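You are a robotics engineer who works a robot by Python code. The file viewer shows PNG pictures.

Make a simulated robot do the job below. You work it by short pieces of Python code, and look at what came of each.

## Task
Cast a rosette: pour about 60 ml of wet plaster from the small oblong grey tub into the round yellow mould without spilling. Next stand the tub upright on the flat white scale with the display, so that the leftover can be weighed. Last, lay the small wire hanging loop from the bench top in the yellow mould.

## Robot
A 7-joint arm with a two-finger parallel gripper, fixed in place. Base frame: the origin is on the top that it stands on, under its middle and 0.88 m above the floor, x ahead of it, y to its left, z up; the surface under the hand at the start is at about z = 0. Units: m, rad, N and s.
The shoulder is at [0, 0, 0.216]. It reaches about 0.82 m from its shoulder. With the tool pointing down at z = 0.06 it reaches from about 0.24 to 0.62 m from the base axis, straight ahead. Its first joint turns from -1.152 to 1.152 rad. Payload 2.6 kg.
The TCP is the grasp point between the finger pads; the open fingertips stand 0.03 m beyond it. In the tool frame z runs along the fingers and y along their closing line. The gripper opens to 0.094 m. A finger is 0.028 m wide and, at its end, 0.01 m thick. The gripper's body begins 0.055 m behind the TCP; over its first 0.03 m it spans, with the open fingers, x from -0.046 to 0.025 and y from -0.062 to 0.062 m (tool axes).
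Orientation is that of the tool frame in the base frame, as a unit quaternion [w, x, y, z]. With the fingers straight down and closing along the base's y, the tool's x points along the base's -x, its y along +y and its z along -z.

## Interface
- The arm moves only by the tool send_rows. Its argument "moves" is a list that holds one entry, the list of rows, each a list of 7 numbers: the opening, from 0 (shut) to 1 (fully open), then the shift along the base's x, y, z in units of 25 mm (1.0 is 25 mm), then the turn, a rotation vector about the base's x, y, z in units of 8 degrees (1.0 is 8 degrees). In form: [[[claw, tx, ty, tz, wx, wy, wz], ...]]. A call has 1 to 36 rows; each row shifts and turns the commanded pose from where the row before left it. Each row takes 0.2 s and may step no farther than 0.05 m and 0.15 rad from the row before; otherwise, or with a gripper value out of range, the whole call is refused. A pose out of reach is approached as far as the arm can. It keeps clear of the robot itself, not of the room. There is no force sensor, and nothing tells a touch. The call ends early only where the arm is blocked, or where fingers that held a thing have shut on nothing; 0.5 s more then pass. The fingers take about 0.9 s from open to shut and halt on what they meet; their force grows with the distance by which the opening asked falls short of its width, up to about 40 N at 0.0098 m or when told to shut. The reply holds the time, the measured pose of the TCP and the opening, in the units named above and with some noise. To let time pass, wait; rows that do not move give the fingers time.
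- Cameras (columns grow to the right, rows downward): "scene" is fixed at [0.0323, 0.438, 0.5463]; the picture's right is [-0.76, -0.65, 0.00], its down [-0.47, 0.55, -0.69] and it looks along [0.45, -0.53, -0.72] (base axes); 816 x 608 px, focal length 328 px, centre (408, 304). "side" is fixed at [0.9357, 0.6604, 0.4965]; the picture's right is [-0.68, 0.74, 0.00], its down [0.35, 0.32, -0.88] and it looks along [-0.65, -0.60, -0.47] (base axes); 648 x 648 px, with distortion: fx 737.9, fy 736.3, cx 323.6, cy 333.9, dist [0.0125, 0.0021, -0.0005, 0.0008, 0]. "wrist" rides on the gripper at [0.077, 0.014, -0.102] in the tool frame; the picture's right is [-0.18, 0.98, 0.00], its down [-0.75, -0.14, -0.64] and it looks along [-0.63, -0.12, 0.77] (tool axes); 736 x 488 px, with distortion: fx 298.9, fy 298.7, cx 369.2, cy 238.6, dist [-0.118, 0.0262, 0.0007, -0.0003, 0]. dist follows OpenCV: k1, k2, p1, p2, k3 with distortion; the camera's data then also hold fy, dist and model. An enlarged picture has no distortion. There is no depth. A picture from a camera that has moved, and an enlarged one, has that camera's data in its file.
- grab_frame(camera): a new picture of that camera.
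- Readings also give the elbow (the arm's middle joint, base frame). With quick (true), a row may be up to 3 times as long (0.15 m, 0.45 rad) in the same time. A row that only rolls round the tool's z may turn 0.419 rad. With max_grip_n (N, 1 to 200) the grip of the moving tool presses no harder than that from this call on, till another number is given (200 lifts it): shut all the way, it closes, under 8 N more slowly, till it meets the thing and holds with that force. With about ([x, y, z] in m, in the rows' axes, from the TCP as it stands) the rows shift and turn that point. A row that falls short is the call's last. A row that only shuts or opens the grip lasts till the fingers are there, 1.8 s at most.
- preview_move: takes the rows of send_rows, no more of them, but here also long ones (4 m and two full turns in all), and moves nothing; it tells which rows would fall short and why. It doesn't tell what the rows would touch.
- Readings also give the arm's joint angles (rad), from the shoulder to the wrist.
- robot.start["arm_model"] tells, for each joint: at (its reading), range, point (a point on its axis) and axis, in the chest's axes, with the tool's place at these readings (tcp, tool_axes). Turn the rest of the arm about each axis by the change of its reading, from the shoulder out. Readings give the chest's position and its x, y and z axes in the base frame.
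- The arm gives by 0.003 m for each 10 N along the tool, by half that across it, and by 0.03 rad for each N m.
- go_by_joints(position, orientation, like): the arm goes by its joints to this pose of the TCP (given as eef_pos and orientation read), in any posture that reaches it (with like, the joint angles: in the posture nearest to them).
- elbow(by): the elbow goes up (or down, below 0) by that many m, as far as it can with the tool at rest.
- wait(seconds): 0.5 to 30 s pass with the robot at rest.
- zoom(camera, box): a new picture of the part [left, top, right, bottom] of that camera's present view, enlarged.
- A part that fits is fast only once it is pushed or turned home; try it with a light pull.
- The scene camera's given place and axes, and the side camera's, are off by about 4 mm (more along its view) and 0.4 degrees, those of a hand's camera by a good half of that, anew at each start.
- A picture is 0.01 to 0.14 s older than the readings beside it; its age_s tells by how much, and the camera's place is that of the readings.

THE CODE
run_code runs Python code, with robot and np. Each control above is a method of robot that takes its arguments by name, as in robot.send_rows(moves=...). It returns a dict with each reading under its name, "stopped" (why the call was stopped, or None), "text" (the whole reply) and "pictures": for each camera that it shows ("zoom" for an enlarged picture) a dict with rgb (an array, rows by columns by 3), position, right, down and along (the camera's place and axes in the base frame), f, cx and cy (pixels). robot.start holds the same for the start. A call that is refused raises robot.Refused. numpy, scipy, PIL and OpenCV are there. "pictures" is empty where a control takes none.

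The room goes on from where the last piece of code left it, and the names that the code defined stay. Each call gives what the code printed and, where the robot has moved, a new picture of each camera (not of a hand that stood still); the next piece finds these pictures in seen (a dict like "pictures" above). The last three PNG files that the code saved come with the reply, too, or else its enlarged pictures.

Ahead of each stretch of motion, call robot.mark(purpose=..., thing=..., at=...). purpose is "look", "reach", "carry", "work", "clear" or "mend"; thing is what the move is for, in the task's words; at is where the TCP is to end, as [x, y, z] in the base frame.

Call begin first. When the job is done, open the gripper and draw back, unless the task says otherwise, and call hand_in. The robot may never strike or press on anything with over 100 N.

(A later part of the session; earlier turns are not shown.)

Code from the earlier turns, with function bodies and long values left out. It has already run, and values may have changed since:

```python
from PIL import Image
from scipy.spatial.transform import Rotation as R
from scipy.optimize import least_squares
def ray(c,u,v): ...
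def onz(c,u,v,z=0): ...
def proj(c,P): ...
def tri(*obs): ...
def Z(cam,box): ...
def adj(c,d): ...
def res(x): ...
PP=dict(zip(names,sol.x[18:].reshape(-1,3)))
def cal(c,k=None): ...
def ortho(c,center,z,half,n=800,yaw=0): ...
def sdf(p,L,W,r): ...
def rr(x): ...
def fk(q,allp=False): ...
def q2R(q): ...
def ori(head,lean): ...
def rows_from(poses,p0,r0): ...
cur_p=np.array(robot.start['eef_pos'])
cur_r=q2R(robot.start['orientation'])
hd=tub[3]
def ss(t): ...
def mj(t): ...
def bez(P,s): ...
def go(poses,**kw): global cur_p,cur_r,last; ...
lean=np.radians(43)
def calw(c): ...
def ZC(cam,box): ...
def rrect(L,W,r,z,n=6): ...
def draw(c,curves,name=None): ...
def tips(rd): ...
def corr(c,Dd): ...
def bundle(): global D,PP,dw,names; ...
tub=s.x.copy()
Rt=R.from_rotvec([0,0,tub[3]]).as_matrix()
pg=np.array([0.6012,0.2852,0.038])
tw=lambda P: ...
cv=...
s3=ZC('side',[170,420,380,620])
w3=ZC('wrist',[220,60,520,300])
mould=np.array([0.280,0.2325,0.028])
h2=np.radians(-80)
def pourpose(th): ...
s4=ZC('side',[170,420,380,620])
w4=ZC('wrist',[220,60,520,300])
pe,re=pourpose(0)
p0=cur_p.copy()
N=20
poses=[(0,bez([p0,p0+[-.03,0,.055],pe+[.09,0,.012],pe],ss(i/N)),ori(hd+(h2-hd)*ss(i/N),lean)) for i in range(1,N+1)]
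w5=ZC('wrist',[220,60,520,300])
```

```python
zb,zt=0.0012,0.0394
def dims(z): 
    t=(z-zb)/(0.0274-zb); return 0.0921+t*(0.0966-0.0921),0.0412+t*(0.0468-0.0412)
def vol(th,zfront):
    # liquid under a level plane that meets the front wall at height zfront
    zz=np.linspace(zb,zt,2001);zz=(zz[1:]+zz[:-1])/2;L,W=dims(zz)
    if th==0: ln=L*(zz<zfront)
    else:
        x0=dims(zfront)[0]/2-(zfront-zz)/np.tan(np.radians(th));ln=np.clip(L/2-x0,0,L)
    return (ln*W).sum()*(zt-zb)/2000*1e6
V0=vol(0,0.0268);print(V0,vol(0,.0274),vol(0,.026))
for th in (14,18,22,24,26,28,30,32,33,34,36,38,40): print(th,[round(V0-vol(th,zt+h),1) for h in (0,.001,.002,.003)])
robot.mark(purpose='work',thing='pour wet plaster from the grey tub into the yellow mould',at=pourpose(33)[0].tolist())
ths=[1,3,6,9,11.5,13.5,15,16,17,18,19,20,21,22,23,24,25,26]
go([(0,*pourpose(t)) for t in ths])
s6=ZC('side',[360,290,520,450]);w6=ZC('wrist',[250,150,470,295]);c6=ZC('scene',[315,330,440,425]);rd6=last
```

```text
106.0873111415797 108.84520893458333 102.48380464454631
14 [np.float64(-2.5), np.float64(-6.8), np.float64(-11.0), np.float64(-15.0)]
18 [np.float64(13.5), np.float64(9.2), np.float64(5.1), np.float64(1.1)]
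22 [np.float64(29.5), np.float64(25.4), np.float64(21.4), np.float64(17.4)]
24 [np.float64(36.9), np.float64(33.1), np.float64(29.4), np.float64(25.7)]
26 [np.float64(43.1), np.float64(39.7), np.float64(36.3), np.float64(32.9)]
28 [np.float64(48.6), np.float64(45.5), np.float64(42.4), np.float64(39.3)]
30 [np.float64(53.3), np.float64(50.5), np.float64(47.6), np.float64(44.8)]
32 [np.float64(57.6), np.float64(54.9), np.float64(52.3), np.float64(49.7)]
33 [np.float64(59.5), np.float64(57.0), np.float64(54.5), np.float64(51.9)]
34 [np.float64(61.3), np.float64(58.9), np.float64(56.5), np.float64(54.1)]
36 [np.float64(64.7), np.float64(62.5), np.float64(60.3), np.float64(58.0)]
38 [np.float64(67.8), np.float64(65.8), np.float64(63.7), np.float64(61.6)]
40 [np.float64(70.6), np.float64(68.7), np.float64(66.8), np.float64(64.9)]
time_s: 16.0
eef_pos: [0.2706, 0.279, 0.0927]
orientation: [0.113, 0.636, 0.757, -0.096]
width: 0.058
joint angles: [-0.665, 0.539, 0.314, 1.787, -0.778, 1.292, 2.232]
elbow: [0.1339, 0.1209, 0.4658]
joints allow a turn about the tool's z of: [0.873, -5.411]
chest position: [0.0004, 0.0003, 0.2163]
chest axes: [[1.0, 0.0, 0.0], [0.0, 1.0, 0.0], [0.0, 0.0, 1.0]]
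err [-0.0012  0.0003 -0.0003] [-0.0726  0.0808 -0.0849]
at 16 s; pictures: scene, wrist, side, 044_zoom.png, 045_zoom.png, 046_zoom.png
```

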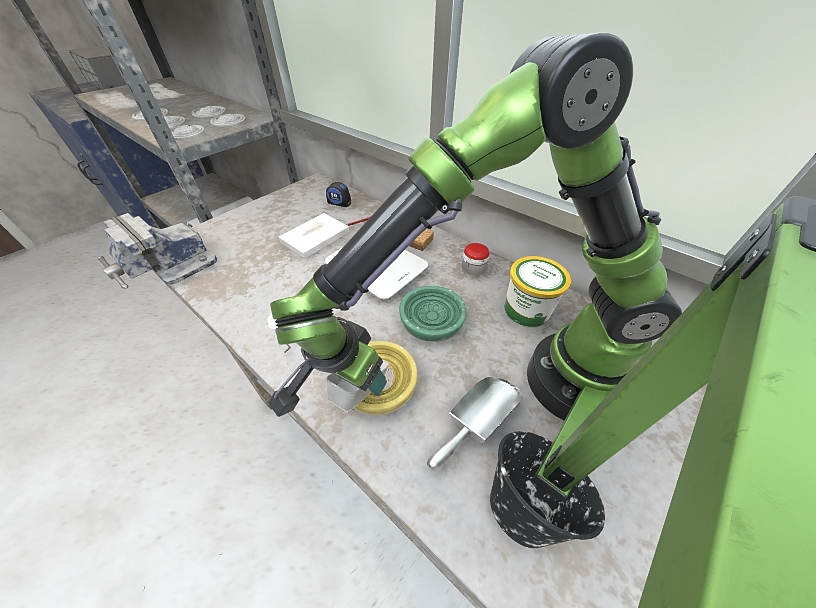

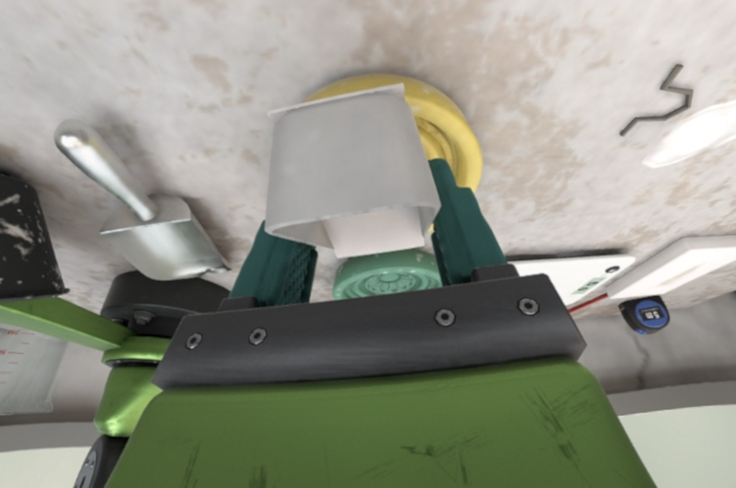

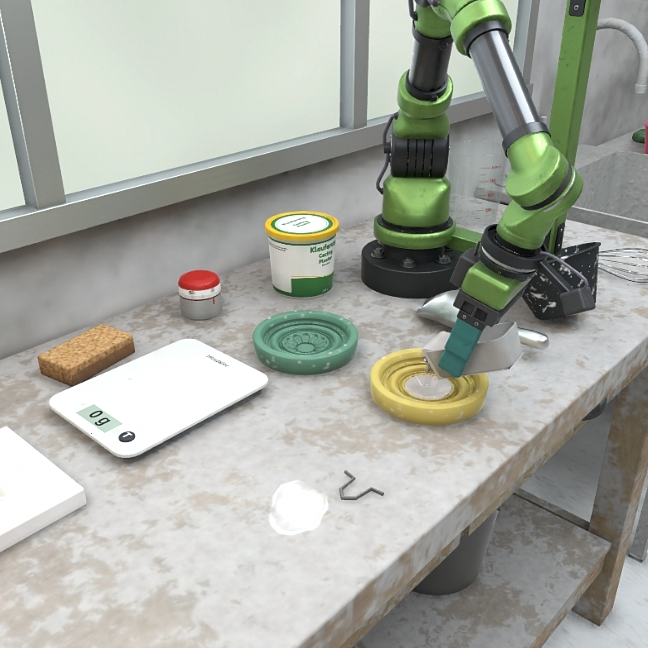

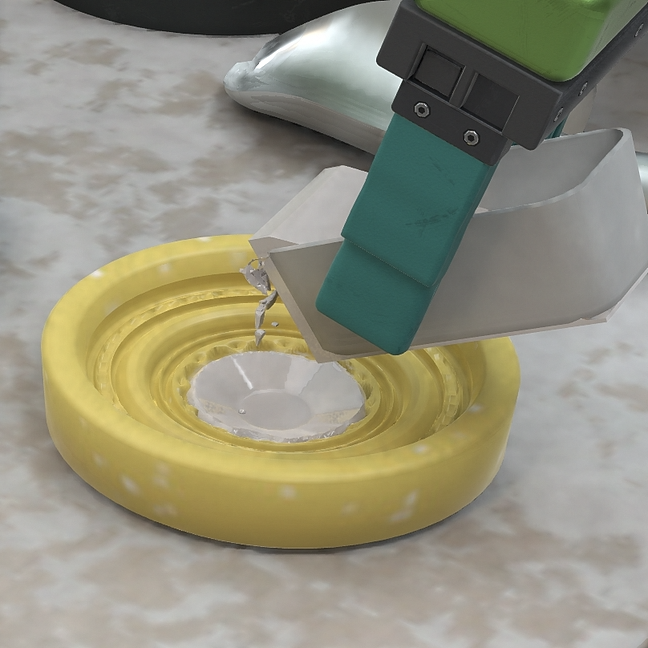

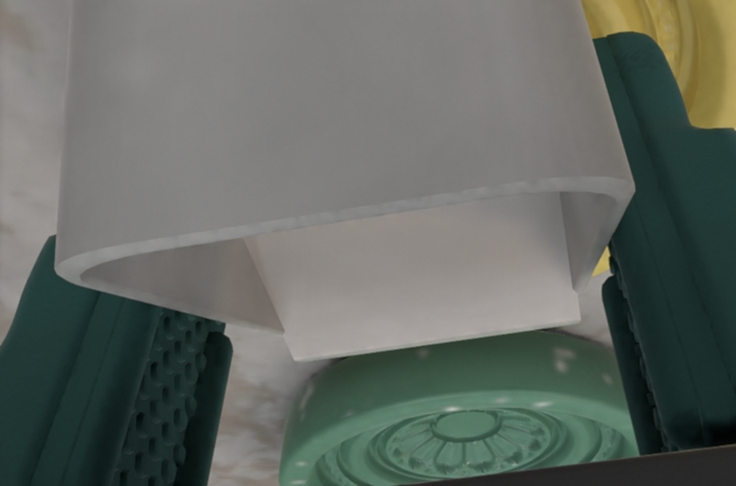

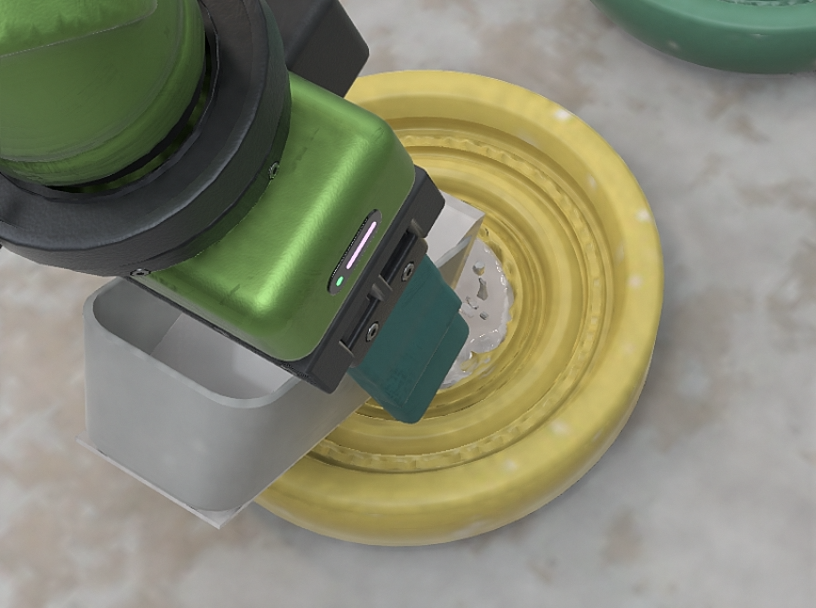

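```python
def snap():
    return ZC('side',[360,290,530,450]),ZC('wrist',[250,150,470,295]),ZC('scene',[315,330,440,425])
r=robot.wait(seconds=1.5);print(r['time_s'])
s7,w7,c7=snap()
```

```text
20.6
at 21 s; pictures: scene, wrist, side, 049_zoom.png, 050_zoom.png, 051_zoom.png
```

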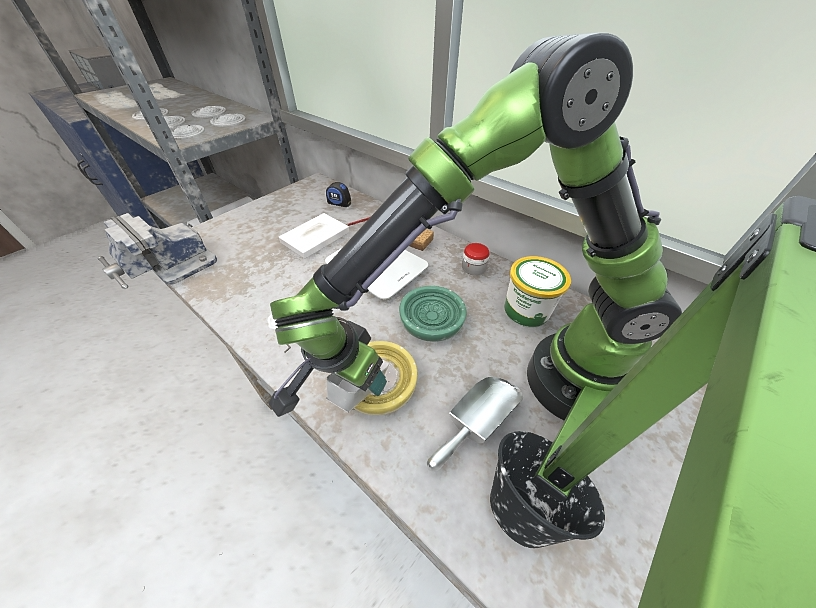

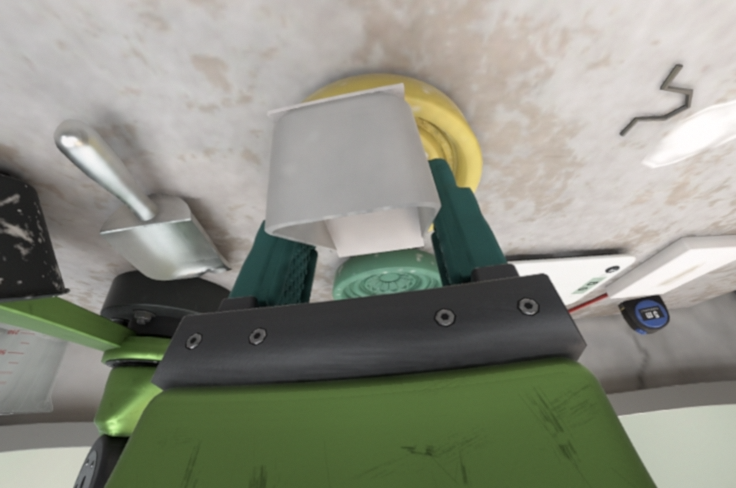

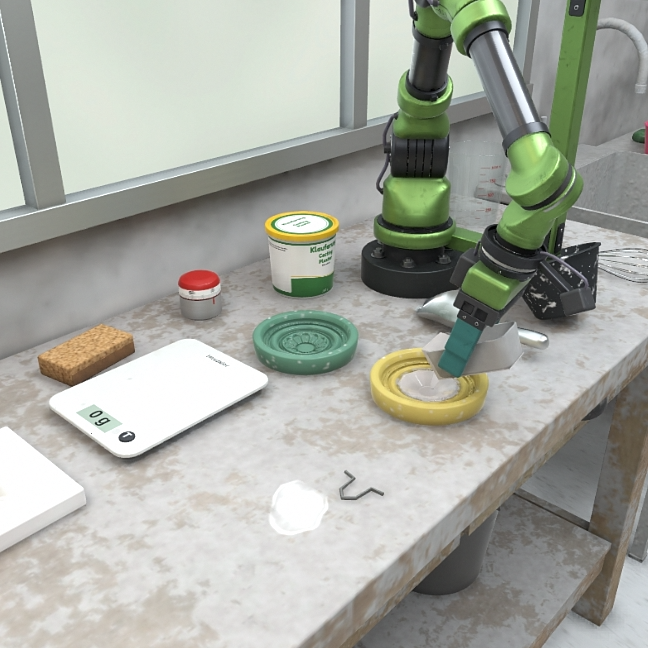

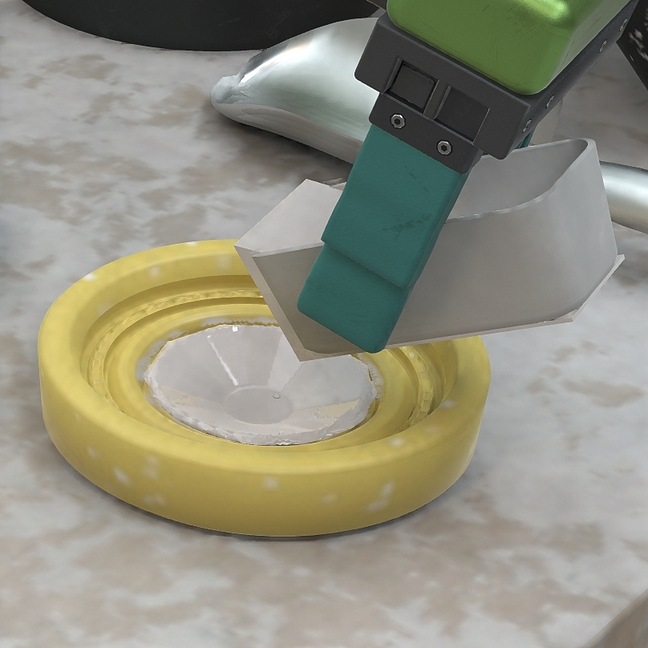

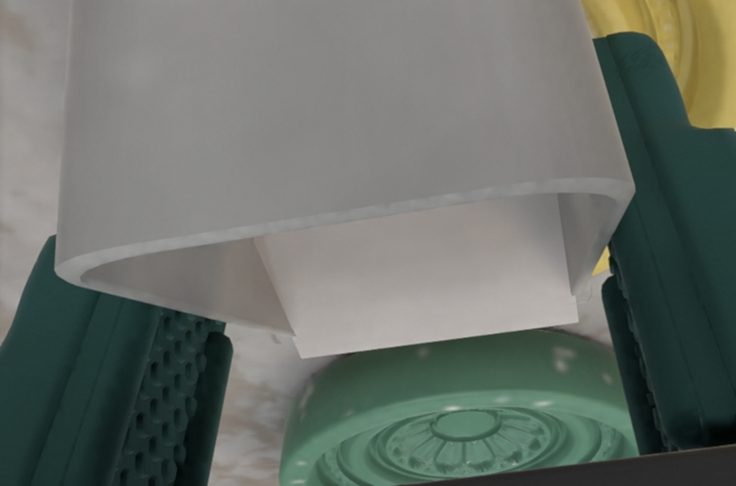

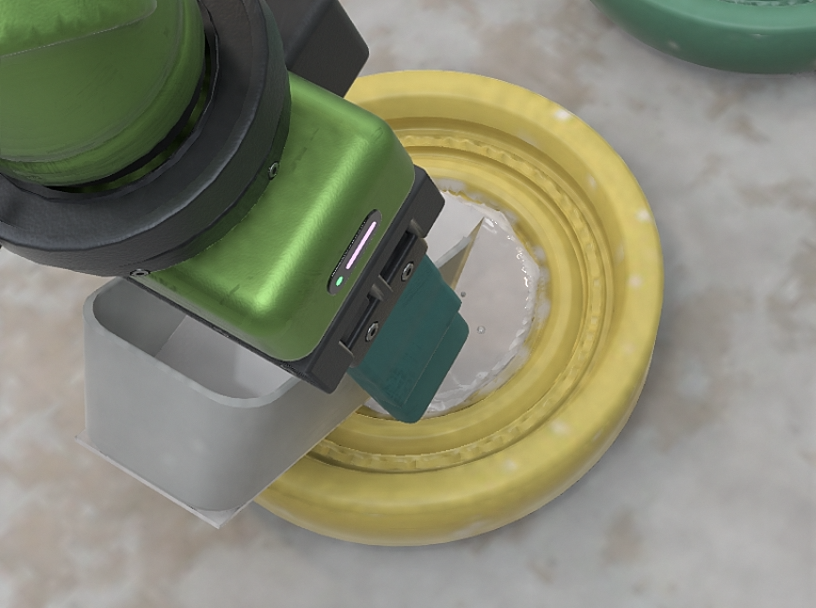

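```python
# wrist camera expressed in the tub's frame (the tub is fixed in the grip)
def intub(c,ref=None):
    o=dict(c)
    for k in('position','right','down','along'): o[k]=WT[k]
    return o
WT={k:Rt.T@w3[k] for k in('right','down','along')};WT['position']=Rt.T@(w3['position']-[tub[0],tub[1],0])
WT0=dict(WT)
rimw=[(100,256),(200,238),(300,221),(400,204),(500,189),(580,184),(622,190),(610,226),(590,265),(68,270),(100,288),(160,304),(220,317)]
rimw5=[(330,388),(400,379),(450,372)]
def rf(x):
    o=[];c=adj({**w7,**WT0},x[:6]);c5_=adj({**w5,**WT0},x[:6])
    cur=rrect(tub[4],tub[5],tub[6],tub[2],12)
    def dist(c,uv):
        Q=proj(c,cur);A=Q;B=np.roll(Q,-1,0);t=np.clip(((uv-A)*(B-A)).sum(1)/((B-A)**2).sum(1),0,1)
        return np.linalg.norm(A+t[:,None]*(B-A)-uv,axis=1).min()
    o+=[dist(c,np.array(uv)) for uv in rimw]+[dist(c5_,np.array(uv)) for uv in rimw5]
    lb,wb,z0,lt,wt,z1=x[6:]
    for P,uv in(([-lb/2,wb/2,z0],(430,68)),([-lb/2,-wb/2,z0],(171,119)),([-lt/2,wt/2,z1],(471,217)),([-lt/2,-wt/2,z1],(164,267))):
        o+=list(proj(c5_,P)[0]-uv)
    o+=list((x[6:]-[.0921,.0412,.0012,.0966,.0468,.0274])/0.0004)+list(x[:3]/.003)+list(x[3:6]/.02)
    return o
f=least_squares(rf,np.r_[np.zeros(6),.0921,.0412,.0012,.0966,.0468,.0274],x_scale=.001);print(f.x,np.round(f.fun,1))
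WT=adj(WT0,f.x[:6])
def hit(c,u,v,n,d):
    p,r=ray(c,u,v);n=np.array(n,float);return p+r*(d-n@p)/(n@r)
ky=(0.0468-0.0412)/2/(0.0274-zb);kx=(0.0966-0.0921)/2/(0.0274-zb)
sidew=lambda c,u,v,s:hit(intub(c),u,v,[0,s,-ky],0.0206-ky*zb)
front=lambda c,u,v:hit(intub(c),u,v,[1,0,-kx],0.04605-kx*zb)
print('level before',front(w5,340,346),front(w5,420,335))
for nm,c,L_,R_,F_ in(('t16',w6,[(244,239),(285,328)],[(561,194),(571,286)],[(296,361),(580,321)]),('t20',w7,[(255,238),(294,334)],[(556,195),(571,293)],[(301,358),(578,321)])):
    print(nm,[sidew(c,*p,-1) for p in L_],[sidew(c,*p,1) for p in R_],[front(c,*p) for p in F_])
print('mould liquid')
for z in (.012,.014,.016,.018):
    P=np.array([onz(s7,*uv,z) for uv in((143,378),(240,324),(378,392),(280,445),(170,415),(180,338))])
    Q=np.array([onz(c7,*uv,z) for uv in((541,290),(500,215),(510,365),(450,410))])
    print(z,np.linalg.norm(P[:,:2]-PP['m7'][:2],axis=1),np.linalg.norm(Q[:,:2]-PP['m7'][:2],axis=1))
s8=ZC('side',[375,330,485,440]);c8=ZC('scene',[315,330,440,425]);w8=ZC('wrist',[250,150,470,295])
```

```text
[ 0.0009 -0.0006 -0.0003 -0.001  -0.0013  0.0084  0.0923  0.0424  0.0013
  0.0968  0.0473  0.027 ] [ 1.3  0.5  0.9  2.3  1.7  1.3  0.7  0.2  1.1  1.4  1.6  0.6  3.3  0.3
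  1.2  1.6 -1.3 -0.4  1.2  0.3 -0.6 -1.   0.8  1.4  0.6  2.9  0.3  0.5
  1.2 -0.9  0.3 -0.2 -0.1 -0.  -0.1  0.4]
level before [ 0.0482 -0.0127  0.0267] [0.0483 0.0131 0.027 ]
t16 [array([ 0.0111, -0.0233,  0.0267]), array([ 0.0361, -0.0245,  0.0381])] [array([0.001 , 0.0236, 0.0295]), array([0.0255, 0.0247, 0.0392])] [array([ 0.0496, -0.0264,  0.0431]), array([0.0496, 0.0269, 0.043 ])]
t20 [array([ 0.0172, -0.0232,  0.0255]), array([ 0.0429, -0.0246,  0.0387])] [array([0.0089, 0.0234, 0.0278]), array([0.0293, 0.0247, 0.0399])] [array([ 0.0496, -0.0253,  0.0426]), array([0.0496, 0.0265, 0.043 ])]
mould liquid
0.012 [0.0378 0.0395 0.0378 0.0346 0.0352 0.038 ] [0.0369 0.0374 0.0354 0.037 ]
0.014 [0.0378 0.0362 0.0376 0.0377 0.0372 0.0357] [0.0369 0.0365 0.0361 0.038 ]
0.016 [0.0382 0.0329 0.0376 0.0407 0.0393 0.0336] [0.0369 0.0356 0.0369 0.0391]
0.018 [0.0388 0.0296 0.038  0.0438 0.0415 0.0316] [0.0369 0.0347 0.0377 0.0402]
at 24 s; pictures: 053_zoom.png, 054_zoom.png, 055_zoom.png
```

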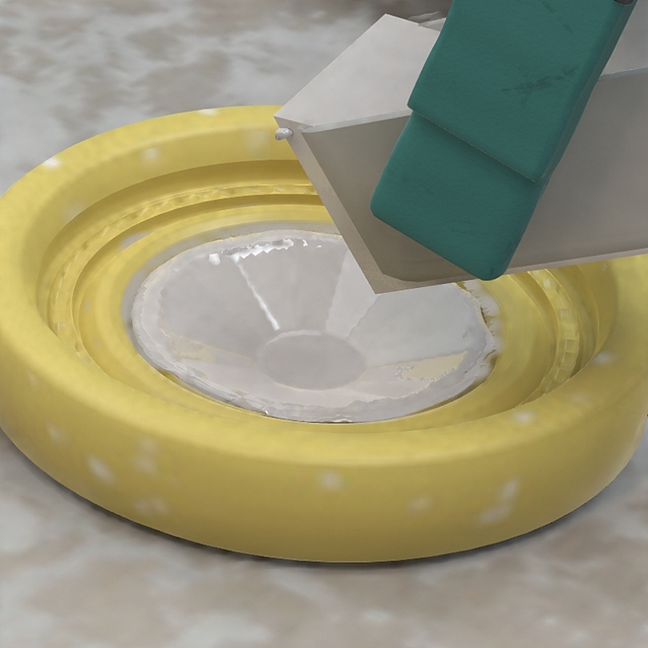

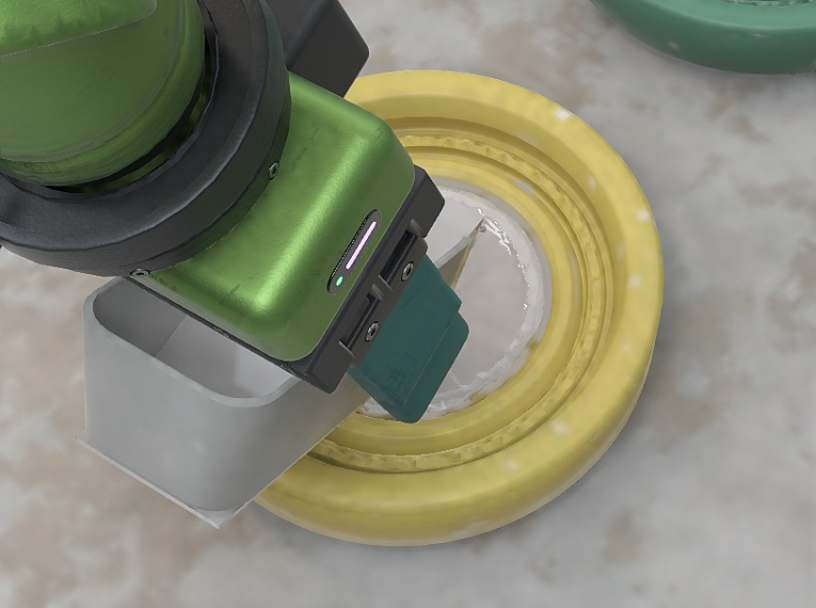

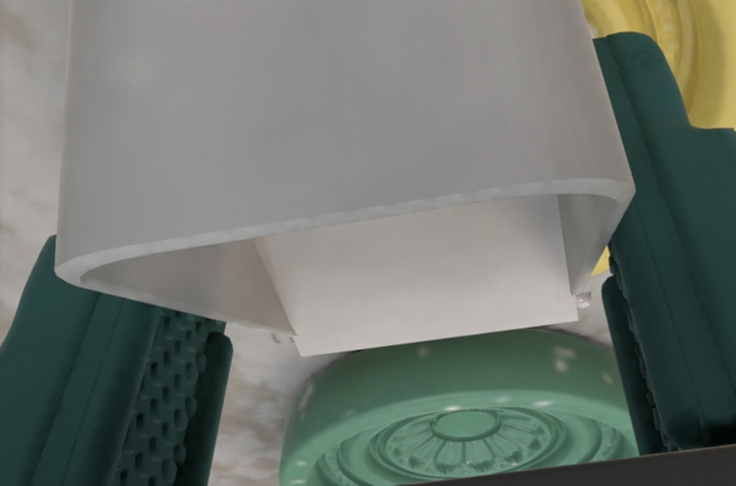

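```python
ths=[26.5,27.3,28.2,29.2,30.2,31.2,32.2,33.2,34.2,35.2,36.2,37.1,37.9,38.5]
go([(0,*pourpose(t)) for t in ths])
r=robot.wait(seconds=2.5);print(r['time_s'])
s9=ZC('side',[365,320,495,450]);c9=ZC('scene',[315,330,440,425]);w9=ZC('wrist',[250,150,470,295])
```

```text
time_s: 29.9
eef_pos: [0.2721, 0.2735, 0.0981]
orientation: [0.034, 0.642, 0.765, -0.027]
width: 0.0575
joint angles: [-0.508, 0.442, 0.38, 1.908, -0.574, 1.049, 2.168]
elbow: [0.1327, 0.0831, 0.485]
joints allow a turn about the tool's z of: [1.047, -5.585]
chest position: [0.0004, 0.0003, 0.2163]
chest axes: [[1.0, 0.0, 0.0], [0.0, 1.0, 0.0], [0.0, 0.0, 1.0]]
err [-0.0007  0.0004  0.0008] [-0.4461 -0.2152 -0.0025]
32.5
at 33 s; pictures: scene, wrist, side, 058_zoom.png, 059_zoom.png, 060_zoom.png
```

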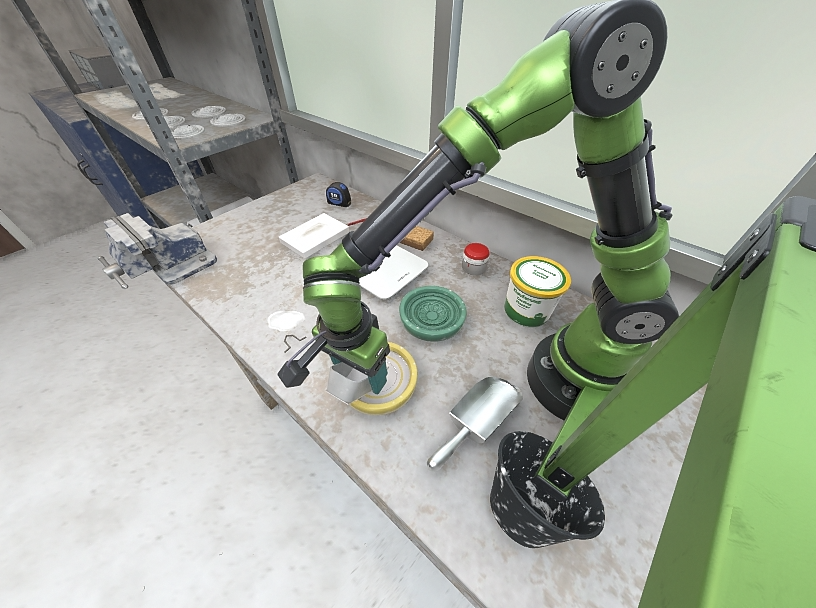

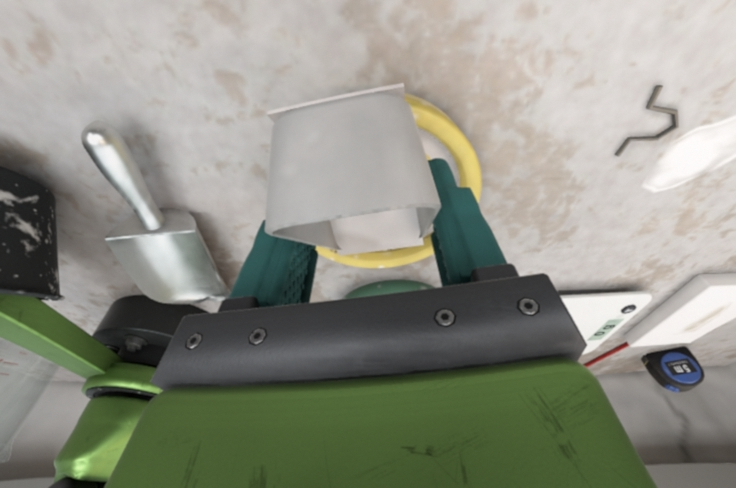

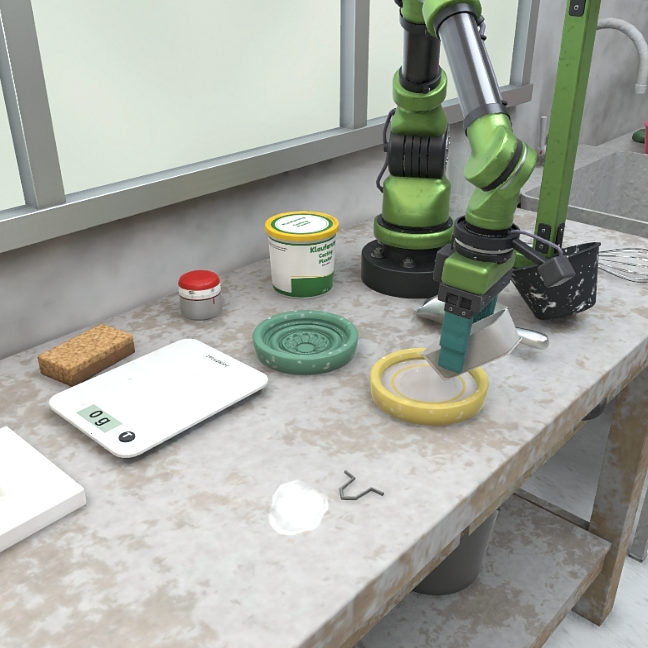

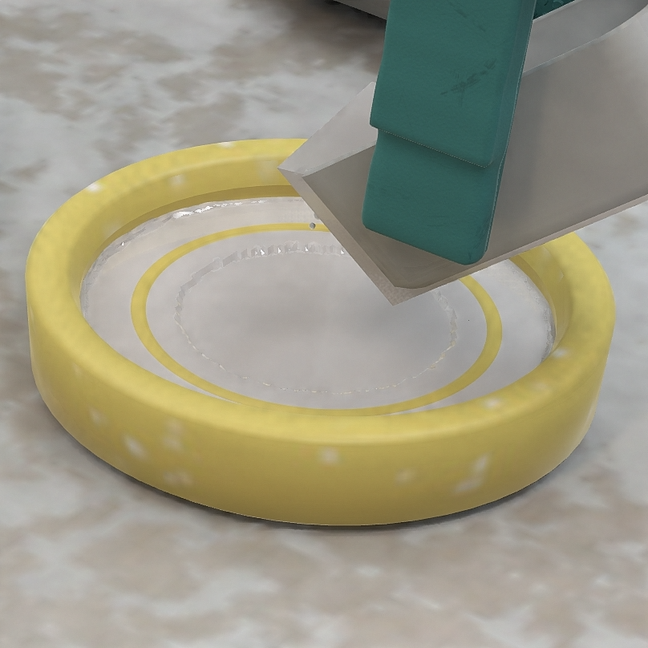

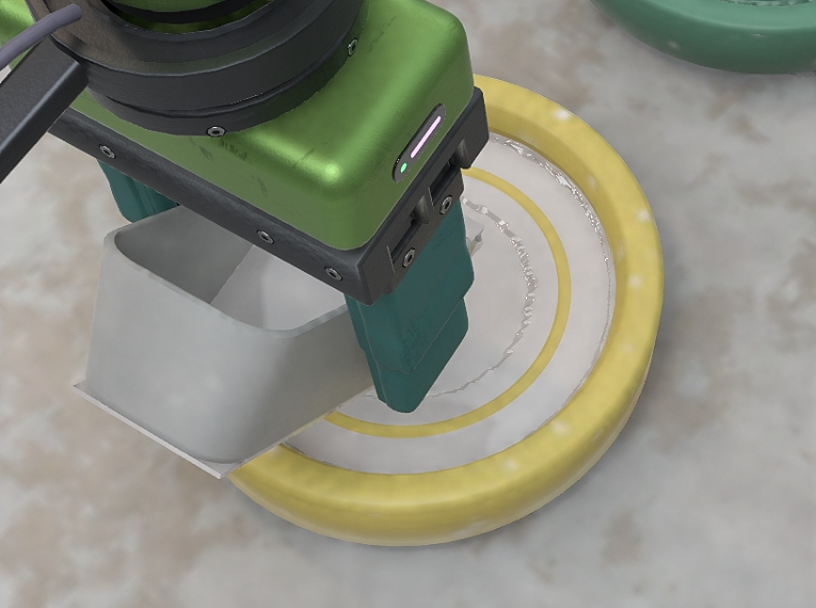

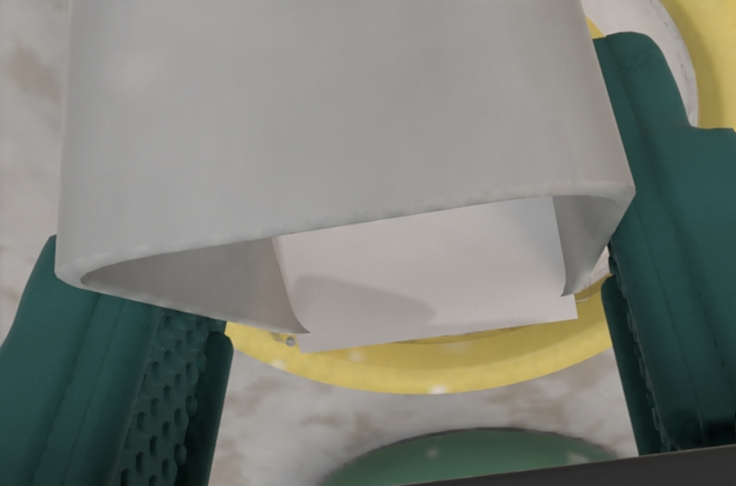

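```python
print([sidew(w9,*p,-1) for p in[(272,237),(293,308)]],[sidew(w9,*p,1) for p in[(552,198),(565,275)]],[front(w9,*p) for p in[(301,353),(577,318)]])
for zf in(.0415,.042,.0425): print(zf,V0-vol(38.5,zf),V0-vol(39,zf))
for z in (.016,.018,.020,.022):
    P=np.array([onz(s9,*uv,z) for uv in((81,295),(130,230),(200,204),(270,197),(556,325))])
    Q=np.array([onz(c9,*uv,z) for uv in((614,280),(580,190),(510,138))])
    Rg=np.array([onz(s9,*uv,z) for uv in((138,305),(290,227),(495,325),(330,413),(190,372),(200,243))])
    print(z,[np.linalg.norm(X[:,:2]-PP['m7'][:2],axis=1) for X in (P,Q,Rg)])
w10=ZC('wrist',[250,150,470,295]);s10=ZC('side',[365,290,535,450])
```

```text
[array([ 0.0277, -0.023 ,  0.0235]), array([ 0.0423, -0.0241,  0.034 ])] [array([0.017 , 0.0233, 0.0265]), array([0.0318, 0.0244, 0.0366])] [array([ 0.0495, -0.0252,  0.0417]), array([0.0496, 0.0264, 0.0424])]
0.0415 64.29709941563848 65.09184656680796
0.042 63.28405311648749 64.09806591927733
0.0425 62.2710068173365 63.1042852717467
0.016 [array([0.0585, 0.0603, 0.0605, 0.0596, 0.059 ]), array([0.0581, 0.0592, 0.0599]), array([0.0441, 0.0439, 0.0439, 0.0435, 0.0421, 0.0439])]
0.018 [array([0.0583, 0.0582, 0.0575, 0.0562, 0.0585]), array([0.058 , 0.0585, 0.0586]), array([0.0441, 0.0405, 0.0437, 0.0466, 0.0444, 0.0414])]
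0.02 [array([0.0583, 0.0562, 0.0546, 0.0528, 0.0582]), array([0.0579, 0.0578, 0.0574]), array([0.0444, 0.0371, 0.0436, 0.0497, 0.0467, 0.0391])]
0.022 [array([0.0585, 0.0544, 0.0517, 0.0494, 0.0581]), array([0.0579, 0.057 , 0.0563]), array([0.0449, 0.0338, 0.0438, 0.0527, 0.0492, 0.037 ])]
at 36 s; pictures: 062_zoom.png, 063_zoom.png
```

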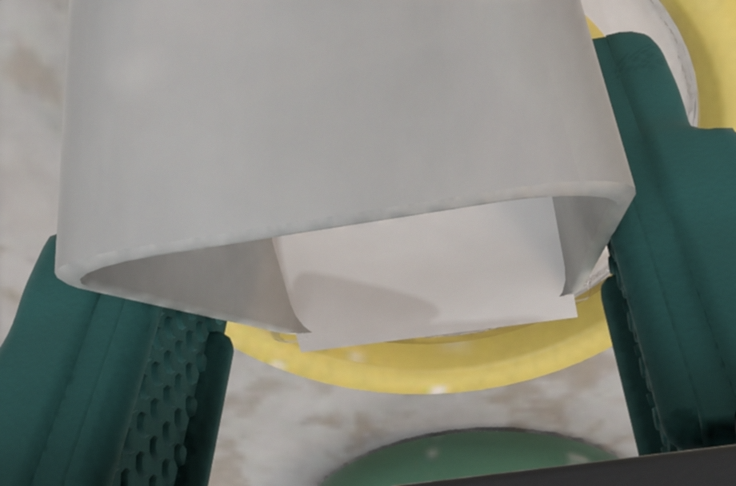

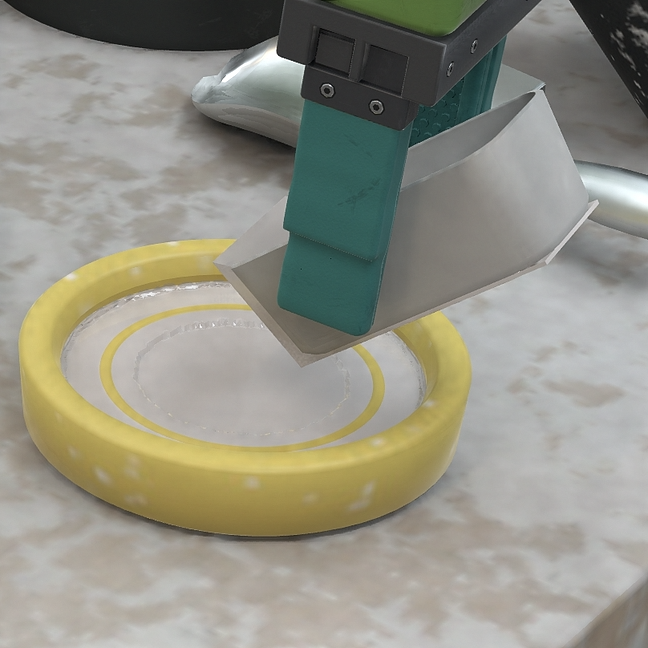

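```python
robot.mark(purpose='work',thing='right the grey tub over the yellow mould to end the pour',at=pourpose(0)[0].tolist())
N=11
go([(0,*pourpose(38.5*(1-ss(i/N)))) for i in range(1,N+1)])
s11=ZC('side',[365,290,535,450]);w11=ZC('wrist',[220,60,520,300]);c11=ZC('scene',[290,300,460,450]);rd11=last
```

```text
time_s: 38.2
eef_pos: [0.2706, 0.2828, 0.0752]
orientation: [0.28, 0.599, 0.711, -0.238]
width: 0.0575
joint angles: [-0.918, 0.799, 0.169, 1.534, -1.121, 1.801, 2.154]
elbow: [0.145, 0.1928, 0.4125]
joints allow a turn about the tool's z of: [0.873, -5.236]
chest position: [0.0004, 0.0003, 0.2163]
chest axes: [[1.0, 0.0, 0.0], [0.0, 1.0, 0.0], [0.0, 0.0, 1.0]]
err [-0.0005 -0.0004 -0.0008] [-0.1625  0.1461 -0.2943]
at 38 s; pictures: scene, wrist, side, 065_zoom.png, 066_zoom.png, 067_zoom.png
```

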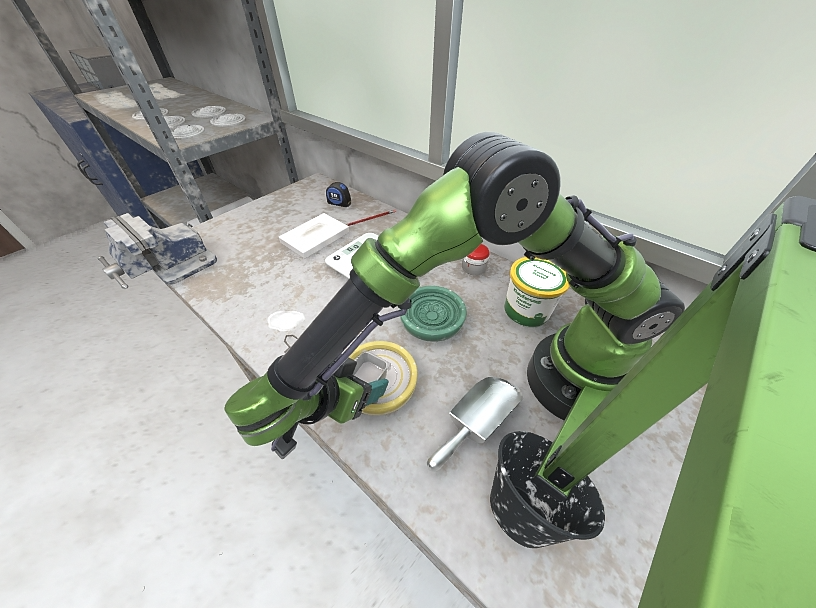

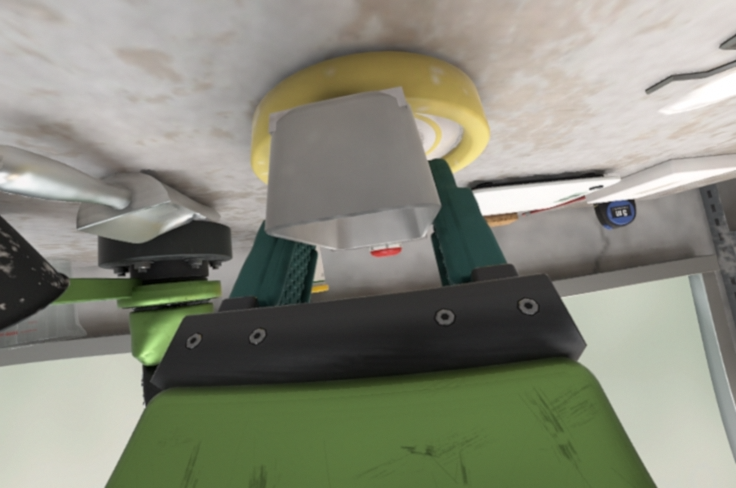

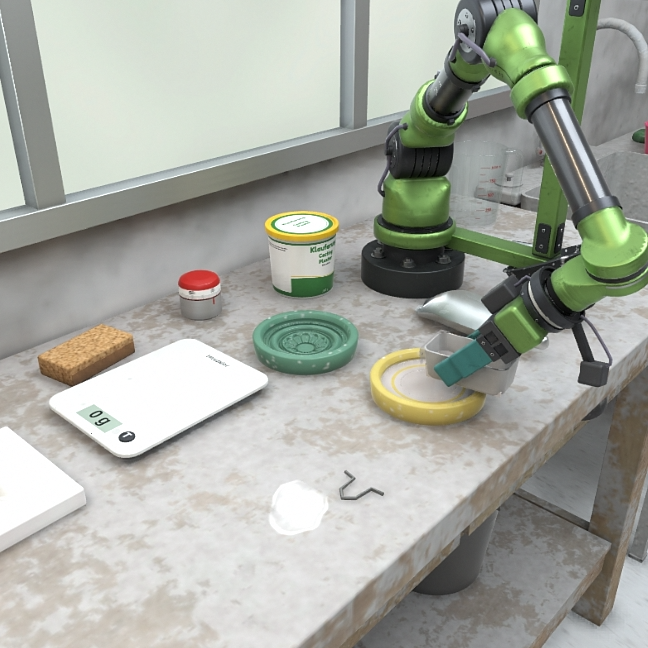

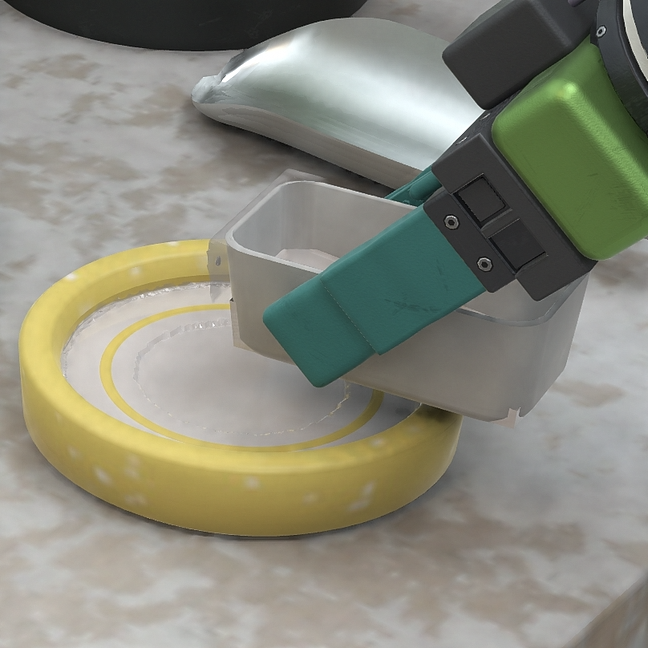

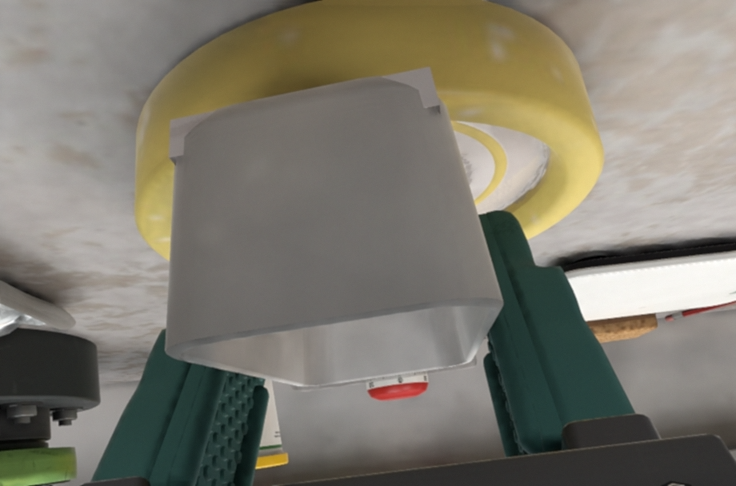

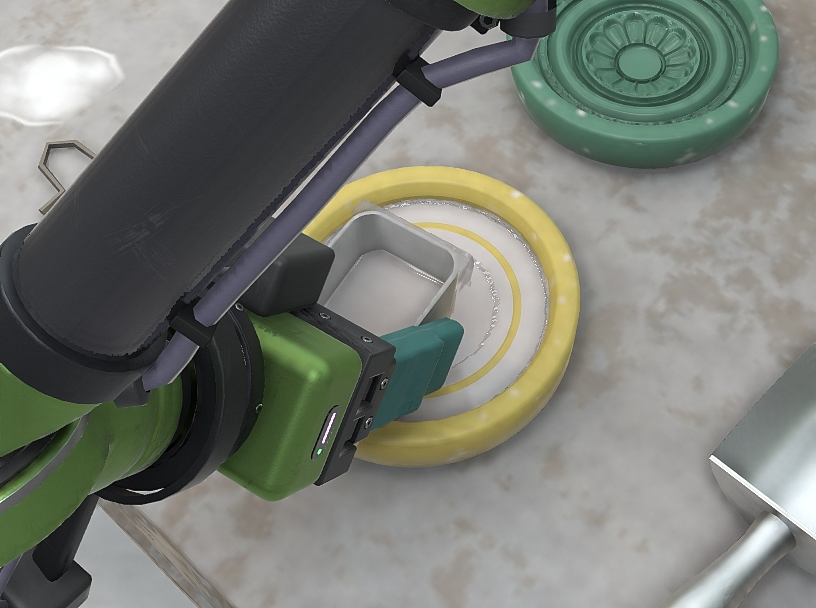

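```python
s12=ZC('side',[410,310,530,430]);w12=ZC('wrist',[220,60,520,300]);c12=ZC('scene',[315,330,440,425])
```

```text
at 38 s; pictures: 069_zoom.png, 070_zoom.png, 071_zoom.png
```

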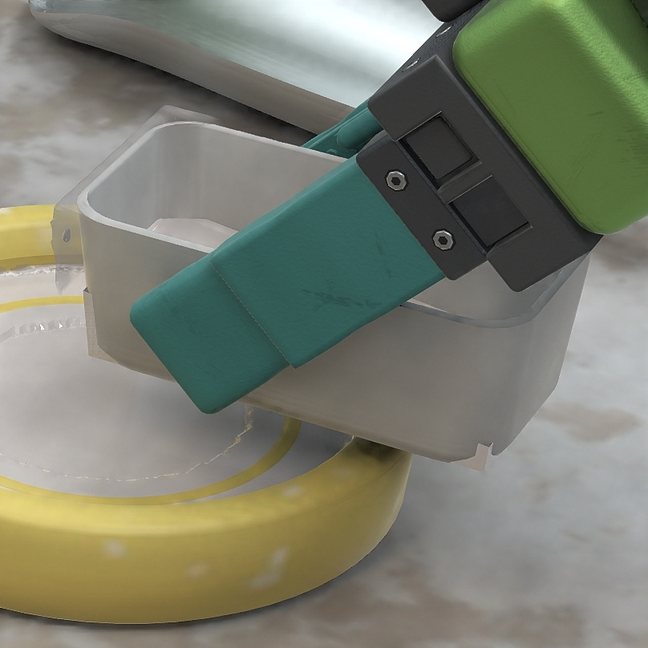

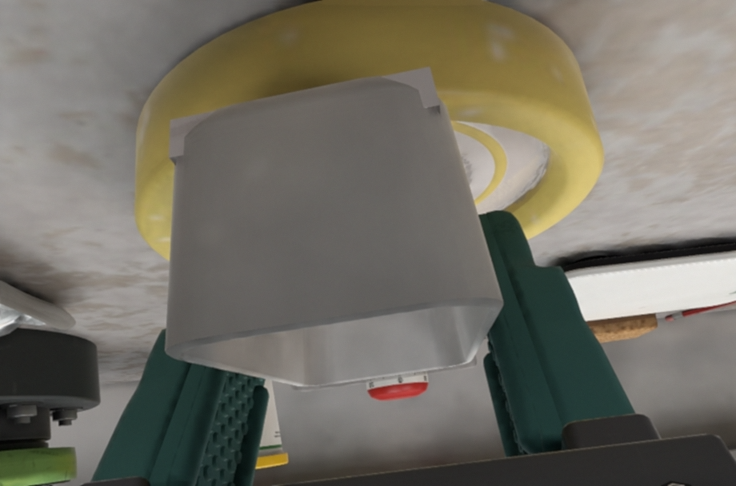

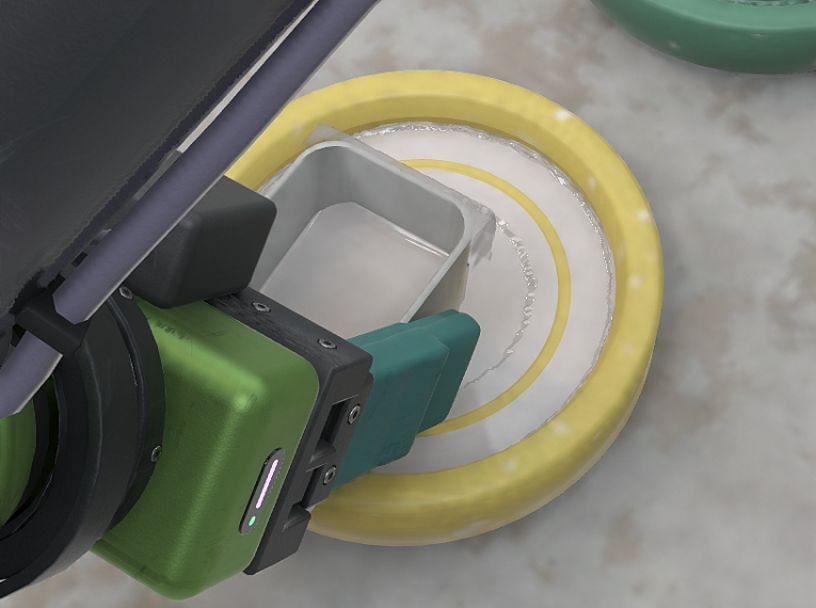

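```python
r=robot.wait(seconds=2)
s12=ZC('side',[410,310,530,430]);w12=ZC('wrist',[220,60,520,300]);c12=ZC('scene',[315,330,440,425])
```

```text
at 40 s; pictures: scene, wrist, side, 073_zoom.png, 074_zoom.png, 075_zoom.png
```

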